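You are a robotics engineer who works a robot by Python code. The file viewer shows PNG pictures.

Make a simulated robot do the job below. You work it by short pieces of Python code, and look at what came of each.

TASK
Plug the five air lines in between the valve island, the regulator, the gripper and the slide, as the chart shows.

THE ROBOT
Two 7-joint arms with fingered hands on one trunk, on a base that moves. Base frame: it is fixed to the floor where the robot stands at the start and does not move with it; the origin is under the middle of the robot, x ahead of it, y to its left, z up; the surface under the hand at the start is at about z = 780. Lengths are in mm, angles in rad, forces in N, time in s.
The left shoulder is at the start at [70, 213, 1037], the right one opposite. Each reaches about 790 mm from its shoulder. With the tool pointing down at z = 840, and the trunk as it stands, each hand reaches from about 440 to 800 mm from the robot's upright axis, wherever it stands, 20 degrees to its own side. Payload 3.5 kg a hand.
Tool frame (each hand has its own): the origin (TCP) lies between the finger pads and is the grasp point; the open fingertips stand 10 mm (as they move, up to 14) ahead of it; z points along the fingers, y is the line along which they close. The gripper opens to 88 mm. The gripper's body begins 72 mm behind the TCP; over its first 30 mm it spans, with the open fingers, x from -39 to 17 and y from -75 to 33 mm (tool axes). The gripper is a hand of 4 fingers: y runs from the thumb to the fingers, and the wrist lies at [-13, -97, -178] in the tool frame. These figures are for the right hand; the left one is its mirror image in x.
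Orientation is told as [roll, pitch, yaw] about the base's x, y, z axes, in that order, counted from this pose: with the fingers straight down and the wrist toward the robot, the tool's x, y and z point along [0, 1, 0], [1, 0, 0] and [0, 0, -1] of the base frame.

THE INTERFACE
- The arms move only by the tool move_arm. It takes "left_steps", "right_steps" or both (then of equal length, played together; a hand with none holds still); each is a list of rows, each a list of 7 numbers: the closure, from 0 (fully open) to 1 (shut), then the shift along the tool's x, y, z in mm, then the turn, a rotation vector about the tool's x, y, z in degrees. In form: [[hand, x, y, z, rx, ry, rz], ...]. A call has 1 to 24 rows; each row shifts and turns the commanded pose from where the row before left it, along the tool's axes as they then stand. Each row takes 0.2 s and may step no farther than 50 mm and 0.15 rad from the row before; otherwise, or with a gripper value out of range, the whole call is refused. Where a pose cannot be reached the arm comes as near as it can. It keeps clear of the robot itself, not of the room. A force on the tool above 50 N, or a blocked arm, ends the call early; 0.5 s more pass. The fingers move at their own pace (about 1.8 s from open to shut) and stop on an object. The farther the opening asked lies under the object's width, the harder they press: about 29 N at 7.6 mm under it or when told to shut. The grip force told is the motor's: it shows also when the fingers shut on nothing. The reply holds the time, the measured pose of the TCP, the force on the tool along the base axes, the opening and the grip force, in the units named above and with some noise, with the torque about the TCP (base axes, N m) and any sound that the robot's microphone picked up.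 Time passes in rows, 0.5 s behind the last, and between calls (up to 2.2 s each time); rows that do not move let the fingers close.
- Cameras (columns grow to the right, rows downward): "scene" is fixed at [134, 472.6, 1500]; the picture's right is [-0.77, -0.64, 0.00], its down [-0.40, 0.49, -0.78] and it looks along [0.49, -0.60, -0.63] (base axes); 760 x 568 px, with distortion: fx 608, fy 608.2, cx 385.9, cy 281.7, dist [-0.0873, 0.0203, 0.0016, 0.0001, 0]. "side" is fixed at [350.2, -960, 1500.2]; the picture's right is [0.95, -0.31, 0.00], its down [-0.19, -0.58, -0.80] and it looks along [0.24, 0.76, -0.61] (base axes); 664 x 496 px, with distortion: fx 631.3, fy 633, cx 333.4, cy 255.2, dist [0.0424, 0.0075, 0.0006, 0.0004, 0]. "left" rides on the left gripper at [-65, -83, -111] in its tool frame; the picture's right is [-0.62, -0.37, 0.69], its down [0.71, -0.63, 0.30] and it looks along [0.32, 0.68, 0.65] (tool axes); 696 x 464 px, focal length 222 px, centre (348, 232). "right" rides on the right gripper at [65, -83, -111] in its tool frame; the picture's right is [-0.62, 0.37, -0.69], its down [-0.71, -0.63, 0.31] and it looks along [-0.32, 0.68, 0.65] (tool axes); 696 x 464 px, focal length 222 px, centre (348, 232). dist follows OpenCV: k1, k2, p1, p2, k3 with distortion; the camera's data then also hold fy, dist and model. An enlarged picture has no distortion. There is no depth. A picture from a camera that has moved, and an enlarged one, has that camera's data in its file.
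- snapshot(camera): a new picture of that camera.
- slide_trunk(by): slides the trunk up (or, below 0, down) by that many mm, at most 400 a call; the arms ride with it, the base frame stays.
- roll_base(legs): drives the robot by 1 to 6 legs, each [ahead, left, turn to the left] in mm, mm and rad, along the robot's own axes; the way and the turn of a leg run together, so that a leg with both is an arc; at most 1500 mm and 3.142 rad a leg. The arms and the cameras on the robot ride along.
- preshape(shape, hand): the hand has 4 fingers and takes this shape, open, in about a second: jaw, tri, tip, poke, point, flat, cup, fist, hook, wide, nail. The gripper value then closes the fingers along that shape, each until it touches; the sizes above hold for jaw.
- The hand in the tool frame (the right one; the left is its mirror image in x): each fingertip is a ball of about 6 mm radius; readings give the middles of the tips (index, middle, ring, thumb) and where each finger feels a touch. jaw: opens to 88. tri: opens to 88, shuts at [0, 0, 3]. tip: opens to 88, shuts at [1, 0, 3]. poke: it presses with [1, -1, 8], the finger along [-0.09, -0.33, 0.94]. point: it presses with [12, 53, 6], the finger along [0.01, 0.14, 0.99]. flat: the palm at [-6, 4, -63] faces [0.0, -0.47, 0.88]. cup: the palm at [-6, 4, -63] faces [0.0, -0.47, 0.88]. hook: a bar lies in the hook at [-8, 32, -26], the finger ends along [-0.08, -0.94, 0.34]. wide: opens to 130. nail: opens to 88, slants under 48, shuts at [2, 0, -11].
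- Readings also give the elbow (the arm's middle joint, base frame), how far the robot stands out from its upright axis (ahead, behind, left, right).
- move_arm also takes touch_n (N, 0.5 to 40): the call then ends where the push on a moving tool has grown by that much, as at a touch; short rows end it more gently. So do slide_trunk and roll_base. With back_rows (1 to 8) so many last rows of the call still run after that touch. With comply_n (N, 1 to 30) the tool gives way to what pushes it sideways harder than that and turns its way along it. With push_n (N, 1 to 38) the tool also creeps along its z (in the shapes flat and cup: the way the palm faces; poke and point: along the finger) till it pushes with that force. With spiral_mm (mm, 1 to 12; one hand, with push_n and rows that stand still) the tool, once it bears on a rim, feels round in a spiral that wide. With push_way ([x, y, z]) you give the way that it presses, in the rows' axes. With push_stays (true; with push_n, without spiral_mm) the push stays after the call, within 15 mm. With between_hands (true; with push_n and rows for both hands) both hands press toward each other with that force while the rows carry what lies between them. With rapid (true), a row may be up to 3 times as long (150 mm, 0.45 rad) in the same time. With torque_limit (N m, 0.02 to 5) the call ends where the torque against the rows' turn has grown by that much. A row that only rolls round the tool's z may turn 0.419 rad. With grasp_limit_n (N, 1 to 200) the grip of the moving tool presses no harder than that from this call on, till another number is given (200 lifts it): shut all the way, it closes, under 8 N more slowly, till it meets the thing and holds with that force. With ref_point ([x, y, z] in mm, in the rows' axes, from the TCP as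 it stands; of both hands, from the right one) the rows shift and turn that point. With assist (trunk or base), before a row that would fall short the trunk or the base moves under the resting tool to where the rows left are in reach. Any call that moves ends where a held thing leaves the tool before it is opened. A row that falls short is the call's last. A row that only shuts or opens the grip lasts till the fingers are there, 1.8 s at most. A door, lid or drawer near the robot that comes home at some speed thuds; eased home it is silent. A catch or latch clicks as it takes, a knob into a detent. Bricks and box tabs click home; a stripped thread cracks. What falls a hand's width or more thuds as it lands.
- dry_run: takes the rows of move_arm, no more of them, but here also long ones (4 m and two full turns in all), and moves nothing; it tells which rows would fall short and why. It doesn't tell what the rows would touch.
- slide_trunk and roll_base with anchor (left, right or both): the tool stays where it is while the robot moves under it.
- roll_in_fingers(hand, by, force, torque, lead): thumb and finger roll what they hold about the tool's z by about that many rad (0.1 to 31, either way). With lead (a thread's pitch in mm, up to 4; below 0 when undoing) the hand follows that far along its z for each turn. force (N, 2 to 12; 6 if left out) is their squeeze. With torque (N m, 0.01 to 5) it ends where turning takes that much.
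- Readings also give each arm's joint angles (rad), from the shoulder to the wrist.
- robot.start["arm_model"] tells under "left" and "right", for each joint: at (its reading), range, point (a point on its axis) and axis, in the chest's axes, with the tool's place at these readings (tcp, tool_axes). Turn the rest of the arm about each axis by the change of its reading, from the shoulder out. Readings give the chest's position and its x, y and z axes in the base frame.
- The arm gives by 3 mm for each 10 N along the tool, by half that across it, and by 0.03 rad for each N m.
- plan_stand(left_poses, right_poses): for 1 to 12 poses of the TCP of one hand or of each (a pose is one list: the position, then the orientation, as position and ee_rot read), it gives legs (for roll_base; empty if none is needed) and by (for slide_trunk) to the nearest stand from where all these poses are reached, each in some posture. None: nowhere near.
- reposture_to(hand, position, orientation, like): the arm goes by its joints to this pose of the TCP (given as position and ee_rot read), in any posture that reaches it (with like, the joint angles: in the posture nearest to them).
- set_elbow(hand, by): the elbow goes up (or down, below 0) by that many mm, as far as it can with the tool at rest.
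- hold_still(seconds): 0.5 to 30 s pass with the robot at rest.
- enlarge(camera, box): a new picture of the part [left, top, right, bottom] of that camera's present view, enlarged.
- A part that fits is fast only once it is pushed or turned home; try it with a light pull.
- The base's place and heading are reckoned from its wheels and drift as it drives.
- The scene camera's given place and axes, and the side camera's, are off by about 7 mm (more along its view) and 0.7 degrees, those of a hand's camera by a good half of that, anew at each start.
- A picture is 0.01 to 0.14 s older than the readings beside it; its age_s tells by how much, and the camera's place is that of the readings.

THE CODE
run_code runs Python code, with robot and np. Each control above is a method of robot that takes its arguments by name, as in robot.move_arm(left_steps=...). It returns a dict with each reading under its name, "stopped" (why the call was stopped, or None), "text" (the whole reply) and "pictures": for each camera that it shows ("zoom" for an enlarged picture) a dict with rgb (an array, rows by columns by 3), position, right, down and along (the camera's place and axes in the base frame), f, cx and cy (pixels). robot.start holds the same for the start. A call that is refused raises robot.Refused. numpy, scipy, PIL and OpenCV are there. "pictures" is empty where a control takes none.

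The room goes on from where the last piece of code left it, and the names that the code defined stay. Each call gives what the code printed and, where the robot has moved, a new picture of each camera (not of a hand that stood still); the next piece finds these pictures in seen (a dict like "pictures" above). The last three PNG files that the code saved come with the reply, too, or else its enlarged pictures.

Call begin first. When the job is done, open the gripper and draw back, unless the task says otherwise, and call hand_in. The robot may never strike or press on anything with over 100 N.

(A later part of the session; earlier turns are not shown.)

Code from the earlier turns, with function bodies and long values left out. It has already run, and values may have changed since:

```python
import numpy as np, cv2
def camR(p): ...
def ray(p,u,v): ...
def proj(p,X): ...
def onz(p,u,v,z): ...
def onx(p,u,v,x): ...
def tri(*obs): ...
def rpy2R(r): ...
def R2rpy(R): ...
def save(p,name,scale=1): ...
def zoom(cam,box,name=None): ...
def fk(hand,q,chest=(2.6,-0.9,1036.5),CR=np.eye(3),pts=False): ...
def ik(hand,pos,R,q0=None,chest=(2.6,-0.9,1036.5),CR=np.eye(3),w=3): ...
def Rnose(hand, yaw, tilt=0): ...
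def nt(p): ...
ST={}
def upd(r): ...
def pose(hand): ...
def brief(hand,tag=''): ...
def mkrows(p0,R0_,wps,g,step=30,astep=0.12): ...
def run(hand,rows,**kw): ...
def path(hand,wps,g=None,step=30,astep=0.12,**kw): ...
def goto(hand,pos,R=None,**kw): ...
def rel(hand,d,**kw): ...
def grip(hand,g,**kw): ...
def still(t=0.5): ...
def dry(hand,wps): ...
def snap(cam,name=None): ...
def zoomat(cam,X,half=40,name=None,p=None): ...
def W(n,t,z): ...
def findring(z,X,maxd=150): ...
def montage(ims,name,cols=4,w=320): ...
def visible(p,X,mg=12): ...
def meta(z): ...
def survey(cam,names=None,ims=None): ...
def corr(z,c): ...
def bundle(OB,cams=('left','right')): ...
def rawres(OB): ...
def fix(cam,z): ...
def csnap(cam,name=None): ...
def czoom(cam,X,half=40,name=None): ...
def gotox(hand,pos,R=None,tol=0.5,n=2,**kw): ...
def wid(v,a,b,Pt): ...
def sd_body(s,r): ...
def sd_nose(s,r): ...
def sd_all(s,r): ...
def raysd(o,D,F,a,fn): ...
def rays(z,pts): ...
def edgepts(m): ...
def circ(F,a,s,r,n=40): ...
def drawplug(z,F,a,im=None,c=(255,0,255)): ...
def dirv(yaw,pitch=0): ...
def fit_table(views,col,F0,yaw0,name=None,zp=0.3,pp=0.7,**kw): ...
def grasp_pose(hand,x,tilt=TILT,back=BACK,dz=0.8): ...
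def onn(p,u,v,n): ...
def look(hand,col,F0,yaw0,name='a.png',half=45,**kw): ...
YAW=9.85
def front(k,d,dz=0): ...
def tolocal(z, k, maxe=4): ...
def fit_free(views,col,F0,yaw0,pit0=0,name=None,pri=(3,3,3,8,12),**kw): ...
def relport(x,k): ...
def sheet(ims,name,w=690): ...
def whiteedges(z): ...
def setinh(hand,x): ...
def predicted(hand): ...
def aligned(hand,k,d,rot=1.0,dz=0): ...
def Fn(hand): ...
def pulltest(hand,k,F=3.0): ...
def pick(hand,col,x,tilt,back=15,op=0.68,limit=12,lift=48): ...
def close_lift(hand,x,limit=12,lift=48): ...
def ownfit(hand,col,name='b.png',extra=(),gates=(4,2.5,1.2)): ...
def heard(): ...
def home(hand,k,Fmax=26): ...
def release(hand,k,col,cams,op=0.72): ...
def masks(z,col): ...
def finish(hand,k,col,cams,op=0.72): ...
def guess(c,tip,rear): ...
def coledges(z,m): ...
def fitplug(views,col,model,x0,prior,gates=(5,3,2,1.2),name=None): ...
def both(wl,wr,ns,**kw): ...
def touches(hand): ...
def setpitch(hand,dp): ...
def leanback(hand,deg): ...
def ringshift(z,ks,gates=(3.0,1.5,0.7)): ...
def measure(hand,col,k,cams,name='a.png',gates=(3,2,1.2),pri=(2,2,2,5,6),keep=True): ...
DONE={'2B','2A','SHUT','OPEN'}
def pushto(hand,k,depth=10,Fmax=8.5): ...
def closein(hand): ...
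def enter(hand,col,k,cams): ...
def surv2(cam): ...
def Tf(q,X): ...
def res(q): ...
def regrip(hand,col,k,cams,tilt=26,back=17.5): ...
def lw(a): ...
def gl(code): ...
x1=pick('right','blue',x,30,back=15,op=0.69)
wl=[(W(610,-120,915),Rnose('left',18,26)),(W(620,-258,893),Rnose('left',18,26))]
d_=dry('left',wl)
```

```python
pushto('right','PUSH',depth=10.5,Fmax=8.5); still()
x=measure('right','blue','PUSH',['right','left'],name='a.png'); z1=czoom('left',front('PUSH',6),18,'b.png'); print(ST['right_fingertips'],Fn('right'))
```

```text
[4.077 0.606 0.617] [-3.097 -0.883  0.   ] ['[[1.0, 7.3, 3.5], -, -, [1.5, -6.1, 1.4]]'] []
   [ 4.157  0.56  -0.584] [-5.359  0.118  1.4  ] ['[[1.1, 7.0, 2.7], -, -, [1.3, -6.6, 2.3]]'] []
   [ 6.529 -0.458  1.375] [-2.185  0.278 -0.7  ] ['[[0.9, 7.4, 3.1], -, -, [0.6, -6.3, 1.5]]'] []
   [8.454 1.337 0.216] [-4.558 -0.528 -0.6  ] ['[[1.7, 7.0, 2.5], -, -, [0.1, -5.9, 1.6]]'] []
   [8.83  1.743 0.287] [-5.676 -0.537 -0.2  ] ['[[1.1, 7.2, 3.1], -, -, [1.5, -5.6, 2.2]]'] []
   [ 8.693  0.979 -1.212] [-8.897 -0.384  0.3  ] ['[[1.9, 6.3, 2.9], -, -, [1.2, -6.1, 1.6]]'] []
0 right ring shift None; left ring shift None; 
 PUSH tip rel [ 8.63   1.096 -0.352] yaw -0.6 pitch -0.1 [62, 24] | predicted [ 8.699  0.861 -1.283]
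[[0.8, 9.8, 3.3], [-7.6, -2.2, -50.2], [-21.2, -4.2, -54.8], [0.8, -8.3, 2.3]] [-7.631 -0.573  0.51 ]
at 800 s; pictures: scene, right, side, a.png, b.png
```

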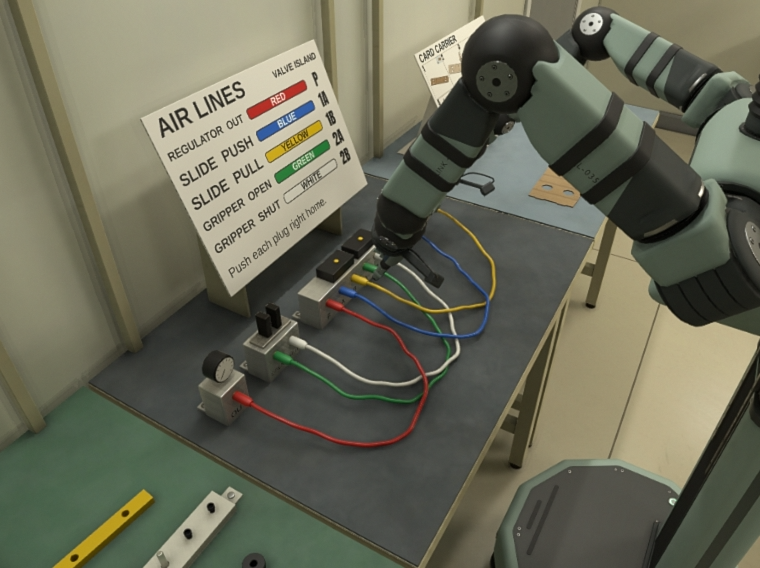

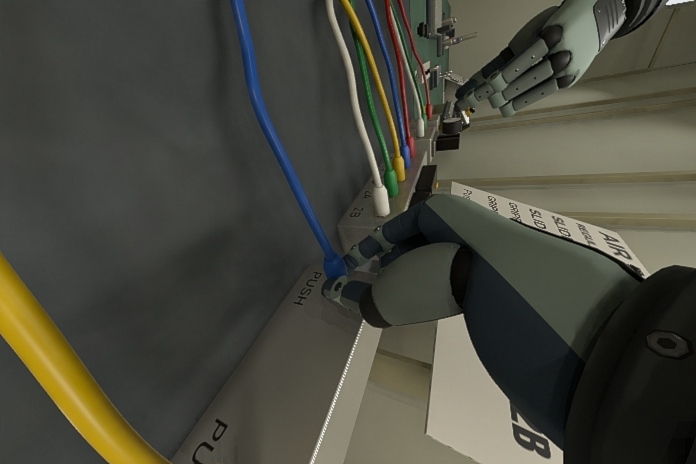

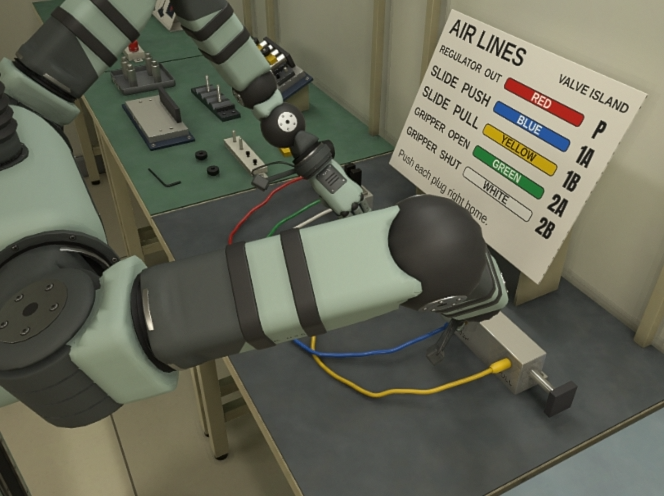

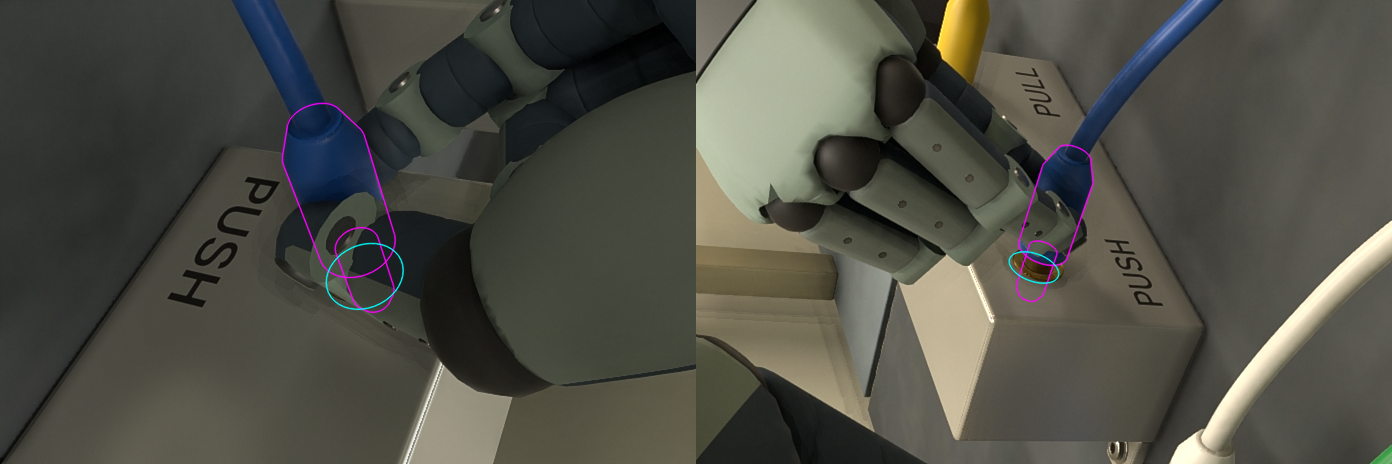

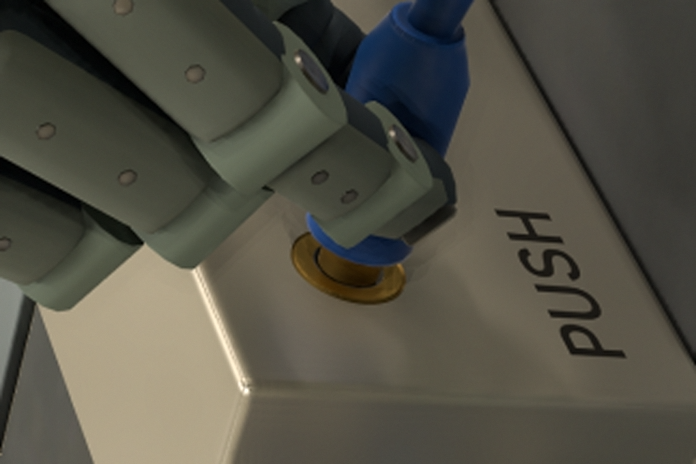

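```python
ok=home('right','PUSH',Fmax=18); print(ok, ST['right_fingertips'])
```

```text
grip 29.1 [-7.686 -0.777  0.66 ] []
   [8.928 0.623 0.089] [-9.531  0.64   0.5  ] 29.2 ['[[0.9, 7.4, 3.0], -, -, [1.8, -5.5, 2.2]]'] [] 
   [10.364  1.458 -0.4  ] [-11.754   0.112   0.   ] 29.4 ['[[1.2, 6.5, 3.7], -, -, [1.2, -5.8, 2.1]]'] [] 
   [14.339  1.569 -0.228] [-10.953  -0.534  -1.1  ] 28.5 ['[[1.8, 7.3, 3.5], -, -, [1.4, -5.0, 1.5]]'] ['heard: snap'] 
True [[2.3, 9.9, 3.1], [-7.6, -2.2, -50.2], [-21.2, -4.2, -54.8], [0.8, -8.3, 2.3]]
at 803 s; pictures: scene, right, side
```

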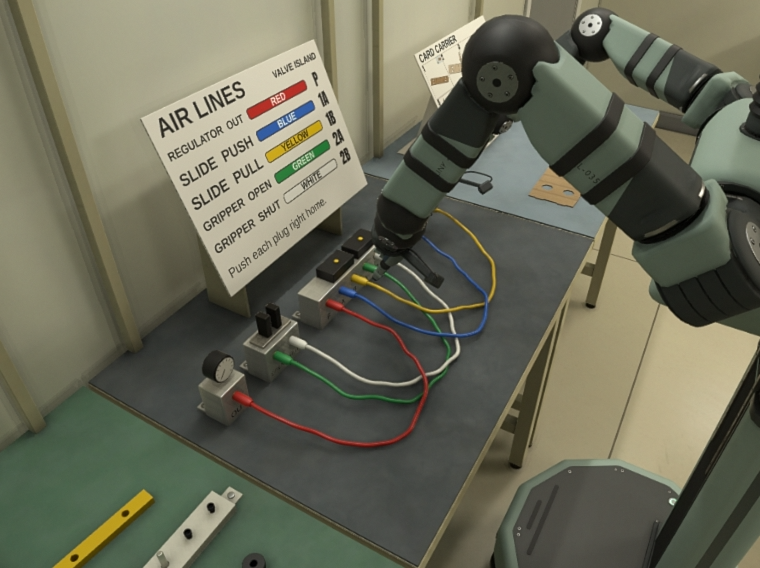

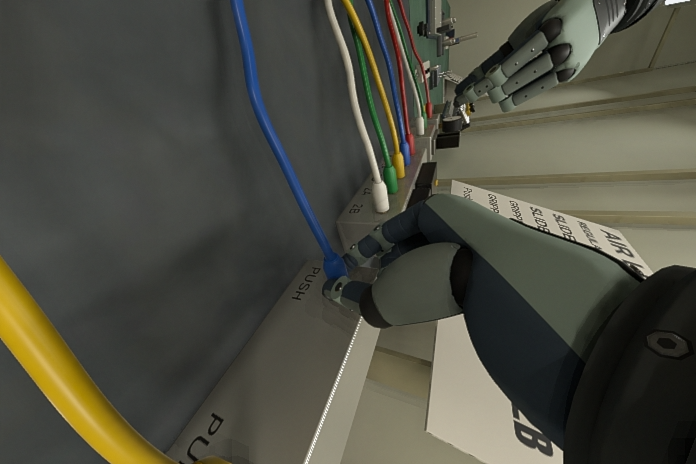

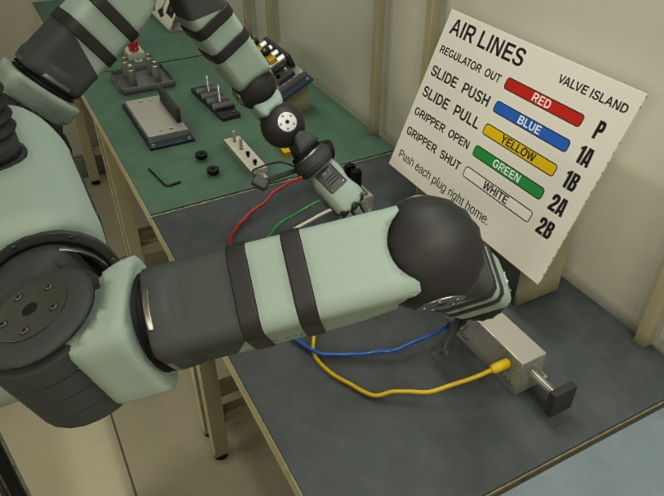

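```python
DONE.add('PUSH'); finish('right','PUSH','blue',['right','left'],op=0.74); brief('right','off')
```

```text
stop [14.254  1.018  0.672] [-10.623  -0.388  -0.6  ] []
  pull [-7.609 -0.039  0.3  ] [13.948  0.844  0.318] []
  pull [-3.293  0.206 -2.03 ] [13.012  1.149  0.607] []
  pull [-1.491  1.406 -1.9  ] [12.885  0.911  0.736] []
  pull [ 1.345  0.792 -1.14 ] [12.439 -0.44  -0.405] []
  pull [ 4.244  0.359 -0.8  ] [12.115 -0.703 -0.576] []
  rest [ 3.534  0.889 -2.32 ]
open right pos [752.7, -348.8, 828.8] rpy [-27.9   0.1 101.4] F [0.68, -0.11, -0.16] w 25.9 gf 0.0 stop None []
clear right pos [722.1, -352.6, 897.2] rpy [-27.8   0.1 101.5] F [0.12, 0.01, 0.13] w 25.7 gf 0.1 stop None []
off right pos [722.1, -352.6, 897.2] rpy [-27.8   0.1 101.5] F [0.12, 0.01, 0.13] w 25.7 gf 0.1 stop None []
at 817 s; pictures: scene, right, side, a.png
```

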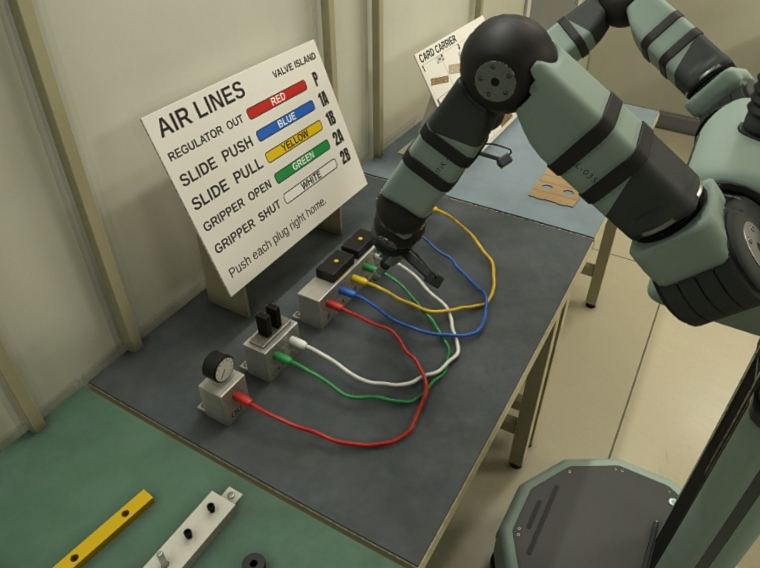

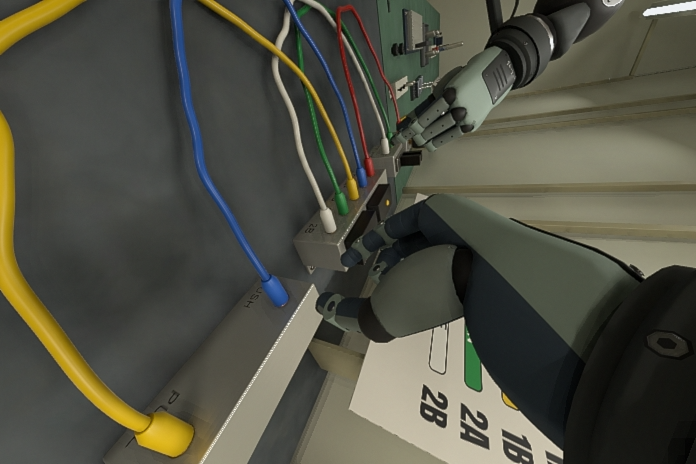

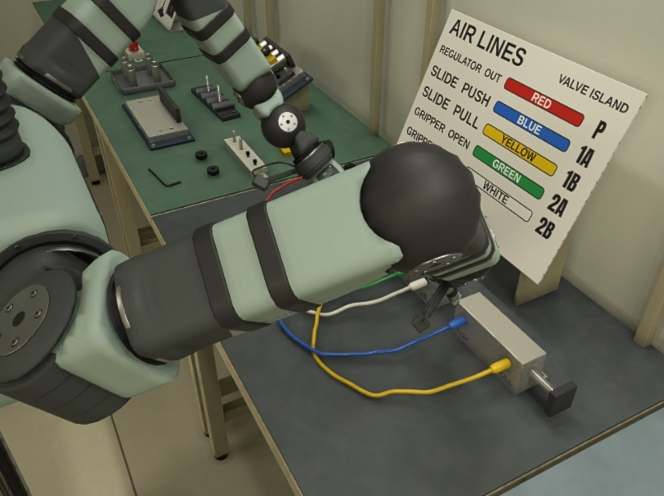

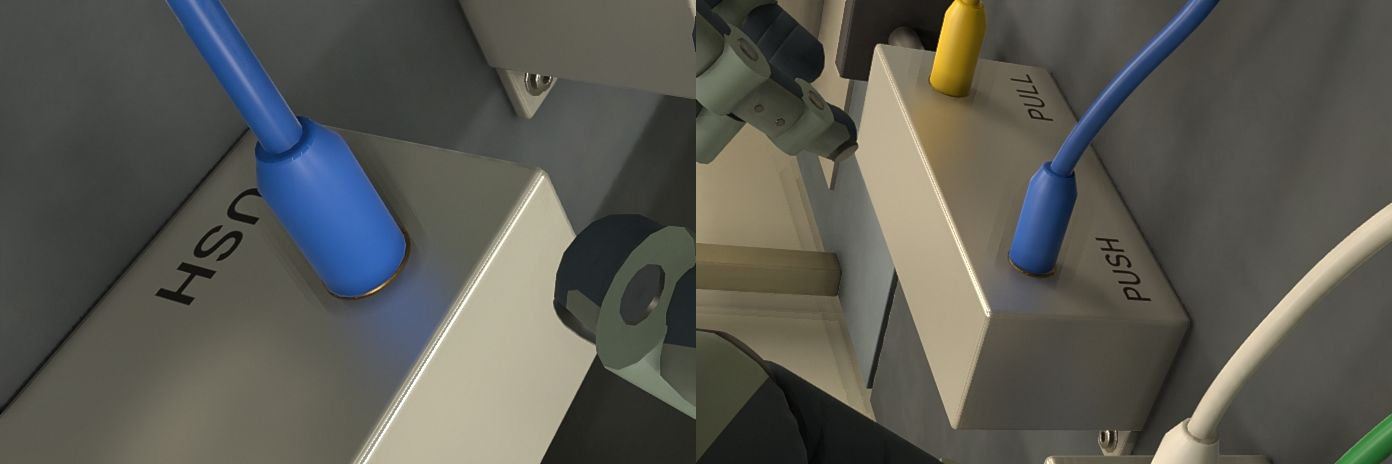

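```python
import cv2
from PIL import Image
shots={}
def shot(cam,kk):
    zz_=czoom(cam,front(kk,8),24); im_=np.ascontiguousarray(zz_['rgb']); h_,w_=im_.shape[:2]; im_=im_[:,w_//2-h_//2:w_//2+h_//2]
    im_=cv2.resize(im_,(280,280),interpolation=cv2.INTER_AREA); cv2.putText(im_,kk,(5,22),cv2.FONT_HERSHEY_SIMPLEX,0.7,(255,0,255),2); shots[kk]=im_
shot('left','PUSH'); shot('left','PULL'); shot('left','2B'); shot('left','2A')
path('left',[(W(610,-150,915),Rnose('left',18,26)),(W(620,-60,905),Rnose('left',18,26))],step=25); still()
for kk in ['1B','1A','P']: shot('left',kk)
wl=[(W(600,20,930),Rnose('left',18,26)),(W(610,110,925),Rnose('left',18,26))]
d_=dry('left',wl); print(d_)
if str(d_).startswith('every'): path('left',wl,step=25); still()
for kk in ['SHUT','OPEN','OUT']: shot('left',kk)
order=['OUT','OPEN','SHUT','PUSH','PULL','P','2A','2B','1A','1B']
Image.fromarray(np.vstack([np.hstack([shots[q_] for q_ in order[:5]]),np.hstack([shots[q_] for q_ in order[5:]])])).save('a.png')
```

```text
every row is in reach
left fingertips at the last pose, as now bent (base frame): [[589.0, 198.0, 924.0], [571.0, 212.0, 967.0], [579.0, 218.0, 978.0], [578.0, 230.0, 925.0]]
at 822 s; pictures: scene, left, side, a.png
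```

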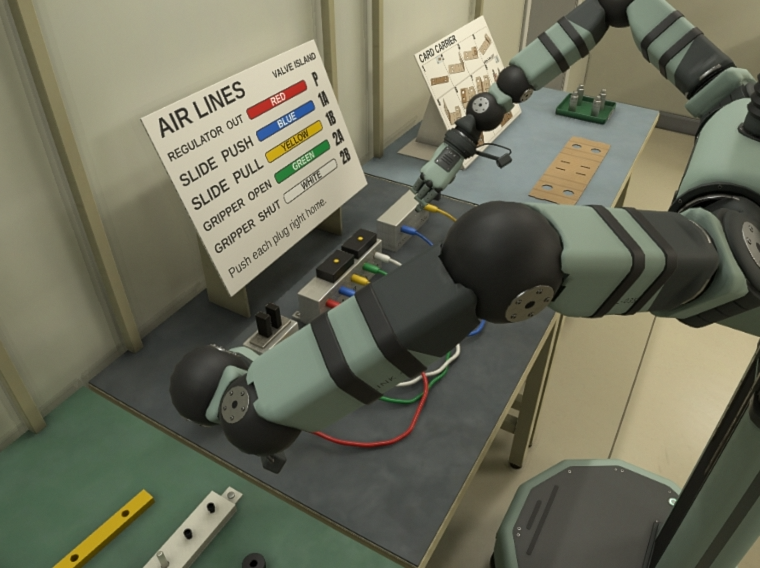

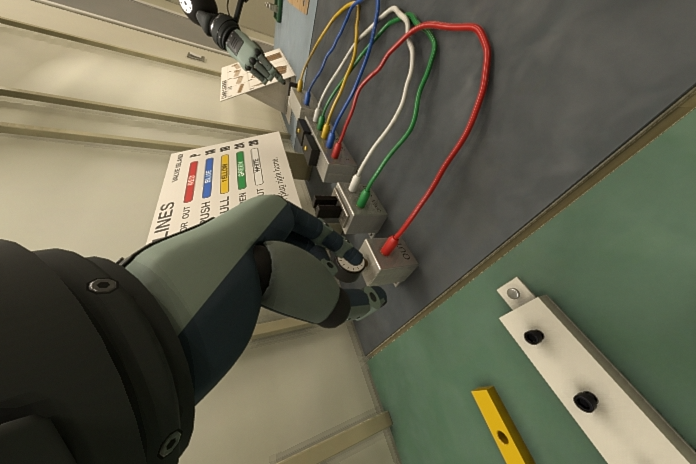

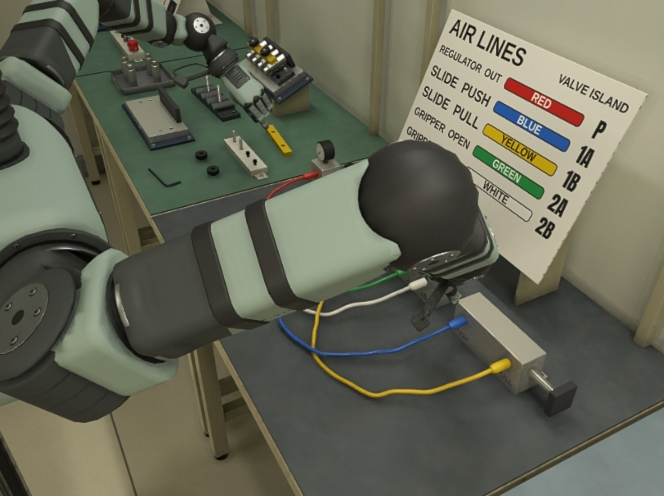

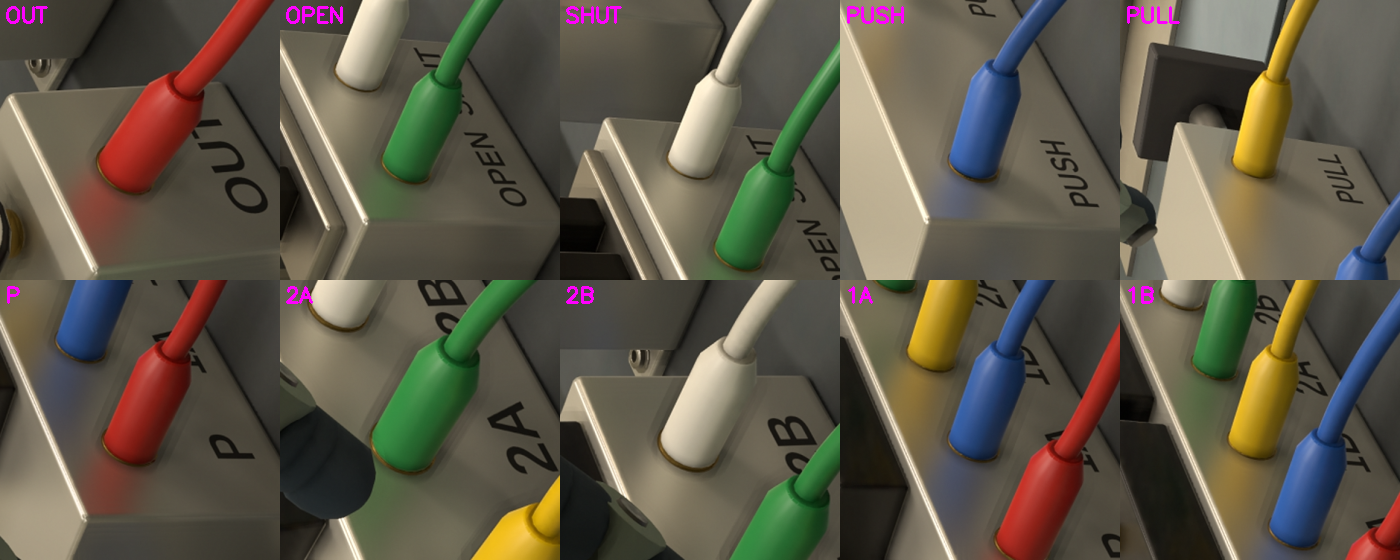

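```python
wr=[(W(610,-500,980),Rnose('right',5,22)),(W(560,-580,1040),Rnose('right',-10,15))]
wl=[(W(580,80,990),Rnose('left',22,22)),(W(530,0,1040),Rnose('left',30,15))]
d1,d2=dry('right',wr),dry('left',wl); print(d1,d2)
if str(d1).startswith('every') and str(d2).startswith('every'):
    path('right',wr,step=22); path('left',wl,step=22)
    grip('right',0.0); grip('left',0.0)
    upd(robot.roll_base(legs=[[-260,0,0]])); print(ST['stopped'])
    upd(robot.hold_still(seconds=4)); brief('right','end'); brief('left','end'); print(heard())
zoom('side',[200,110,600,430],'a.png'); zoom('scene',[130,30,520,460],'b.png')
```

```text
every row is in reach
right fingertips at the last pose, as now bent (base frame): [[656.0, -460.0, 1037.0], [648.0, -480.0, 1080.0], [659.0, -485.0, 1091.0], [650.0, -496.0, 1038.0]] every row is in reach
left fingertips at the last pose, as now bent (base frame): [[530.0, 76.0, 1032.0], [516.0, 91.0, 1077.0], [525.0, 99.0, 1086.0], [513.0, 105.0, 1033.0]]
None
end right pos [389.7, -520.5, 1038.2] rpy [-14.7  -0.3  80.1] F [-0.05, 0.01, 0.11] w 85.6 gf 0.0 stop None []
end left pos [261.6, 46.7, 1035.9] rpy [ 14.8   0.1 -60.7] F [-0.05, 0.01, -0.04] w 84.2 gf 0.1 stop None []
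[]
at 836 s; pictures: scene, right, left, side, a.png, b.png
```

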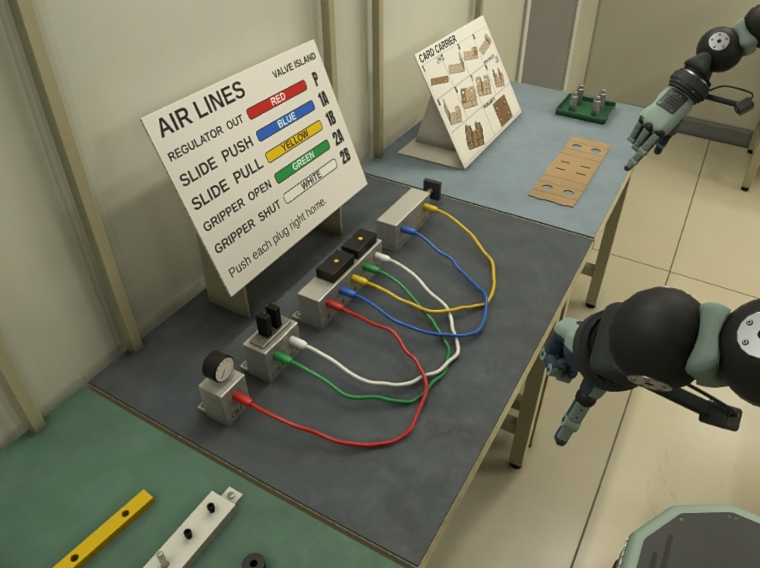

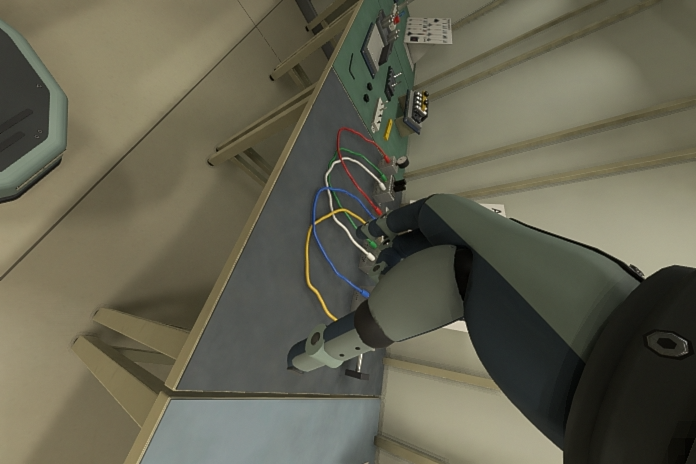

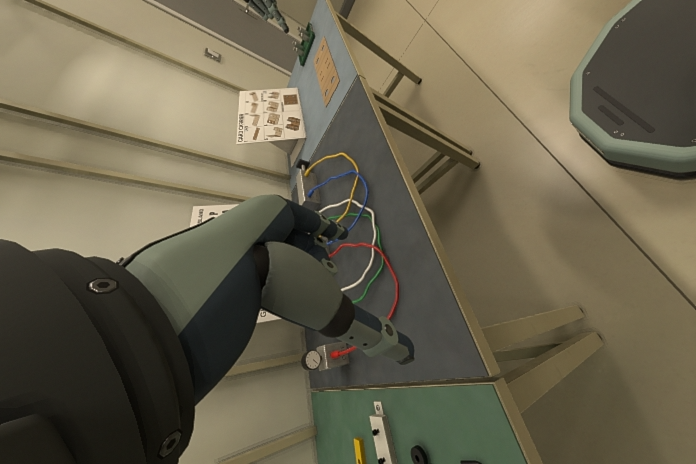

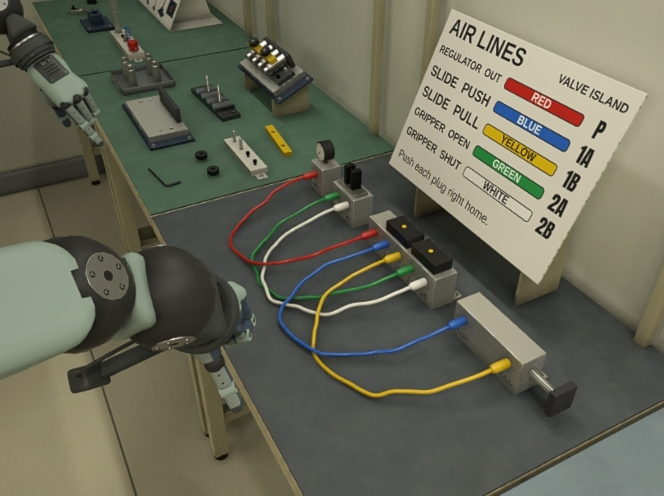

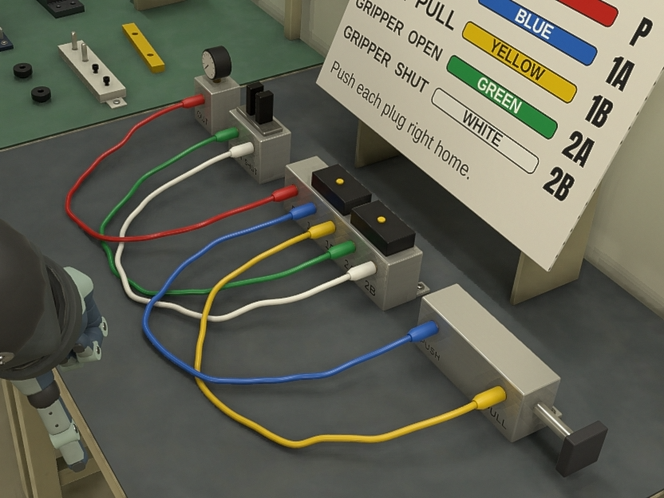

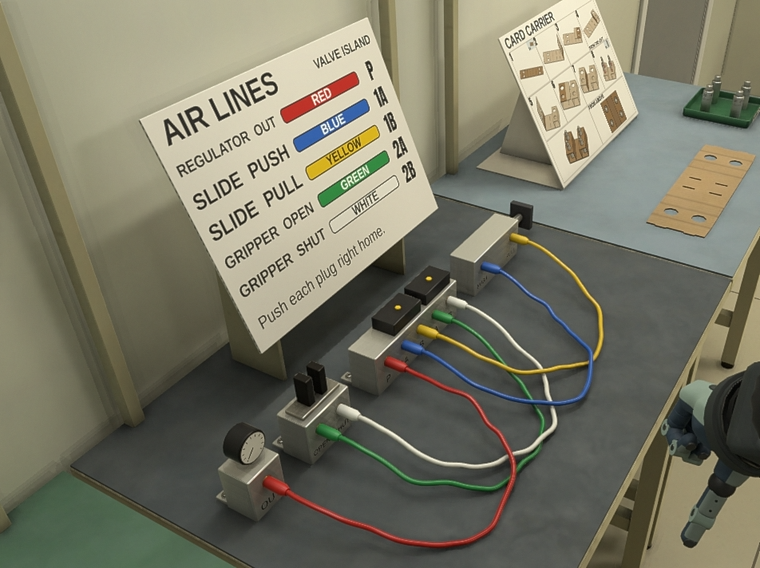

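Request:
hand_in()

```text
Handed in.
```

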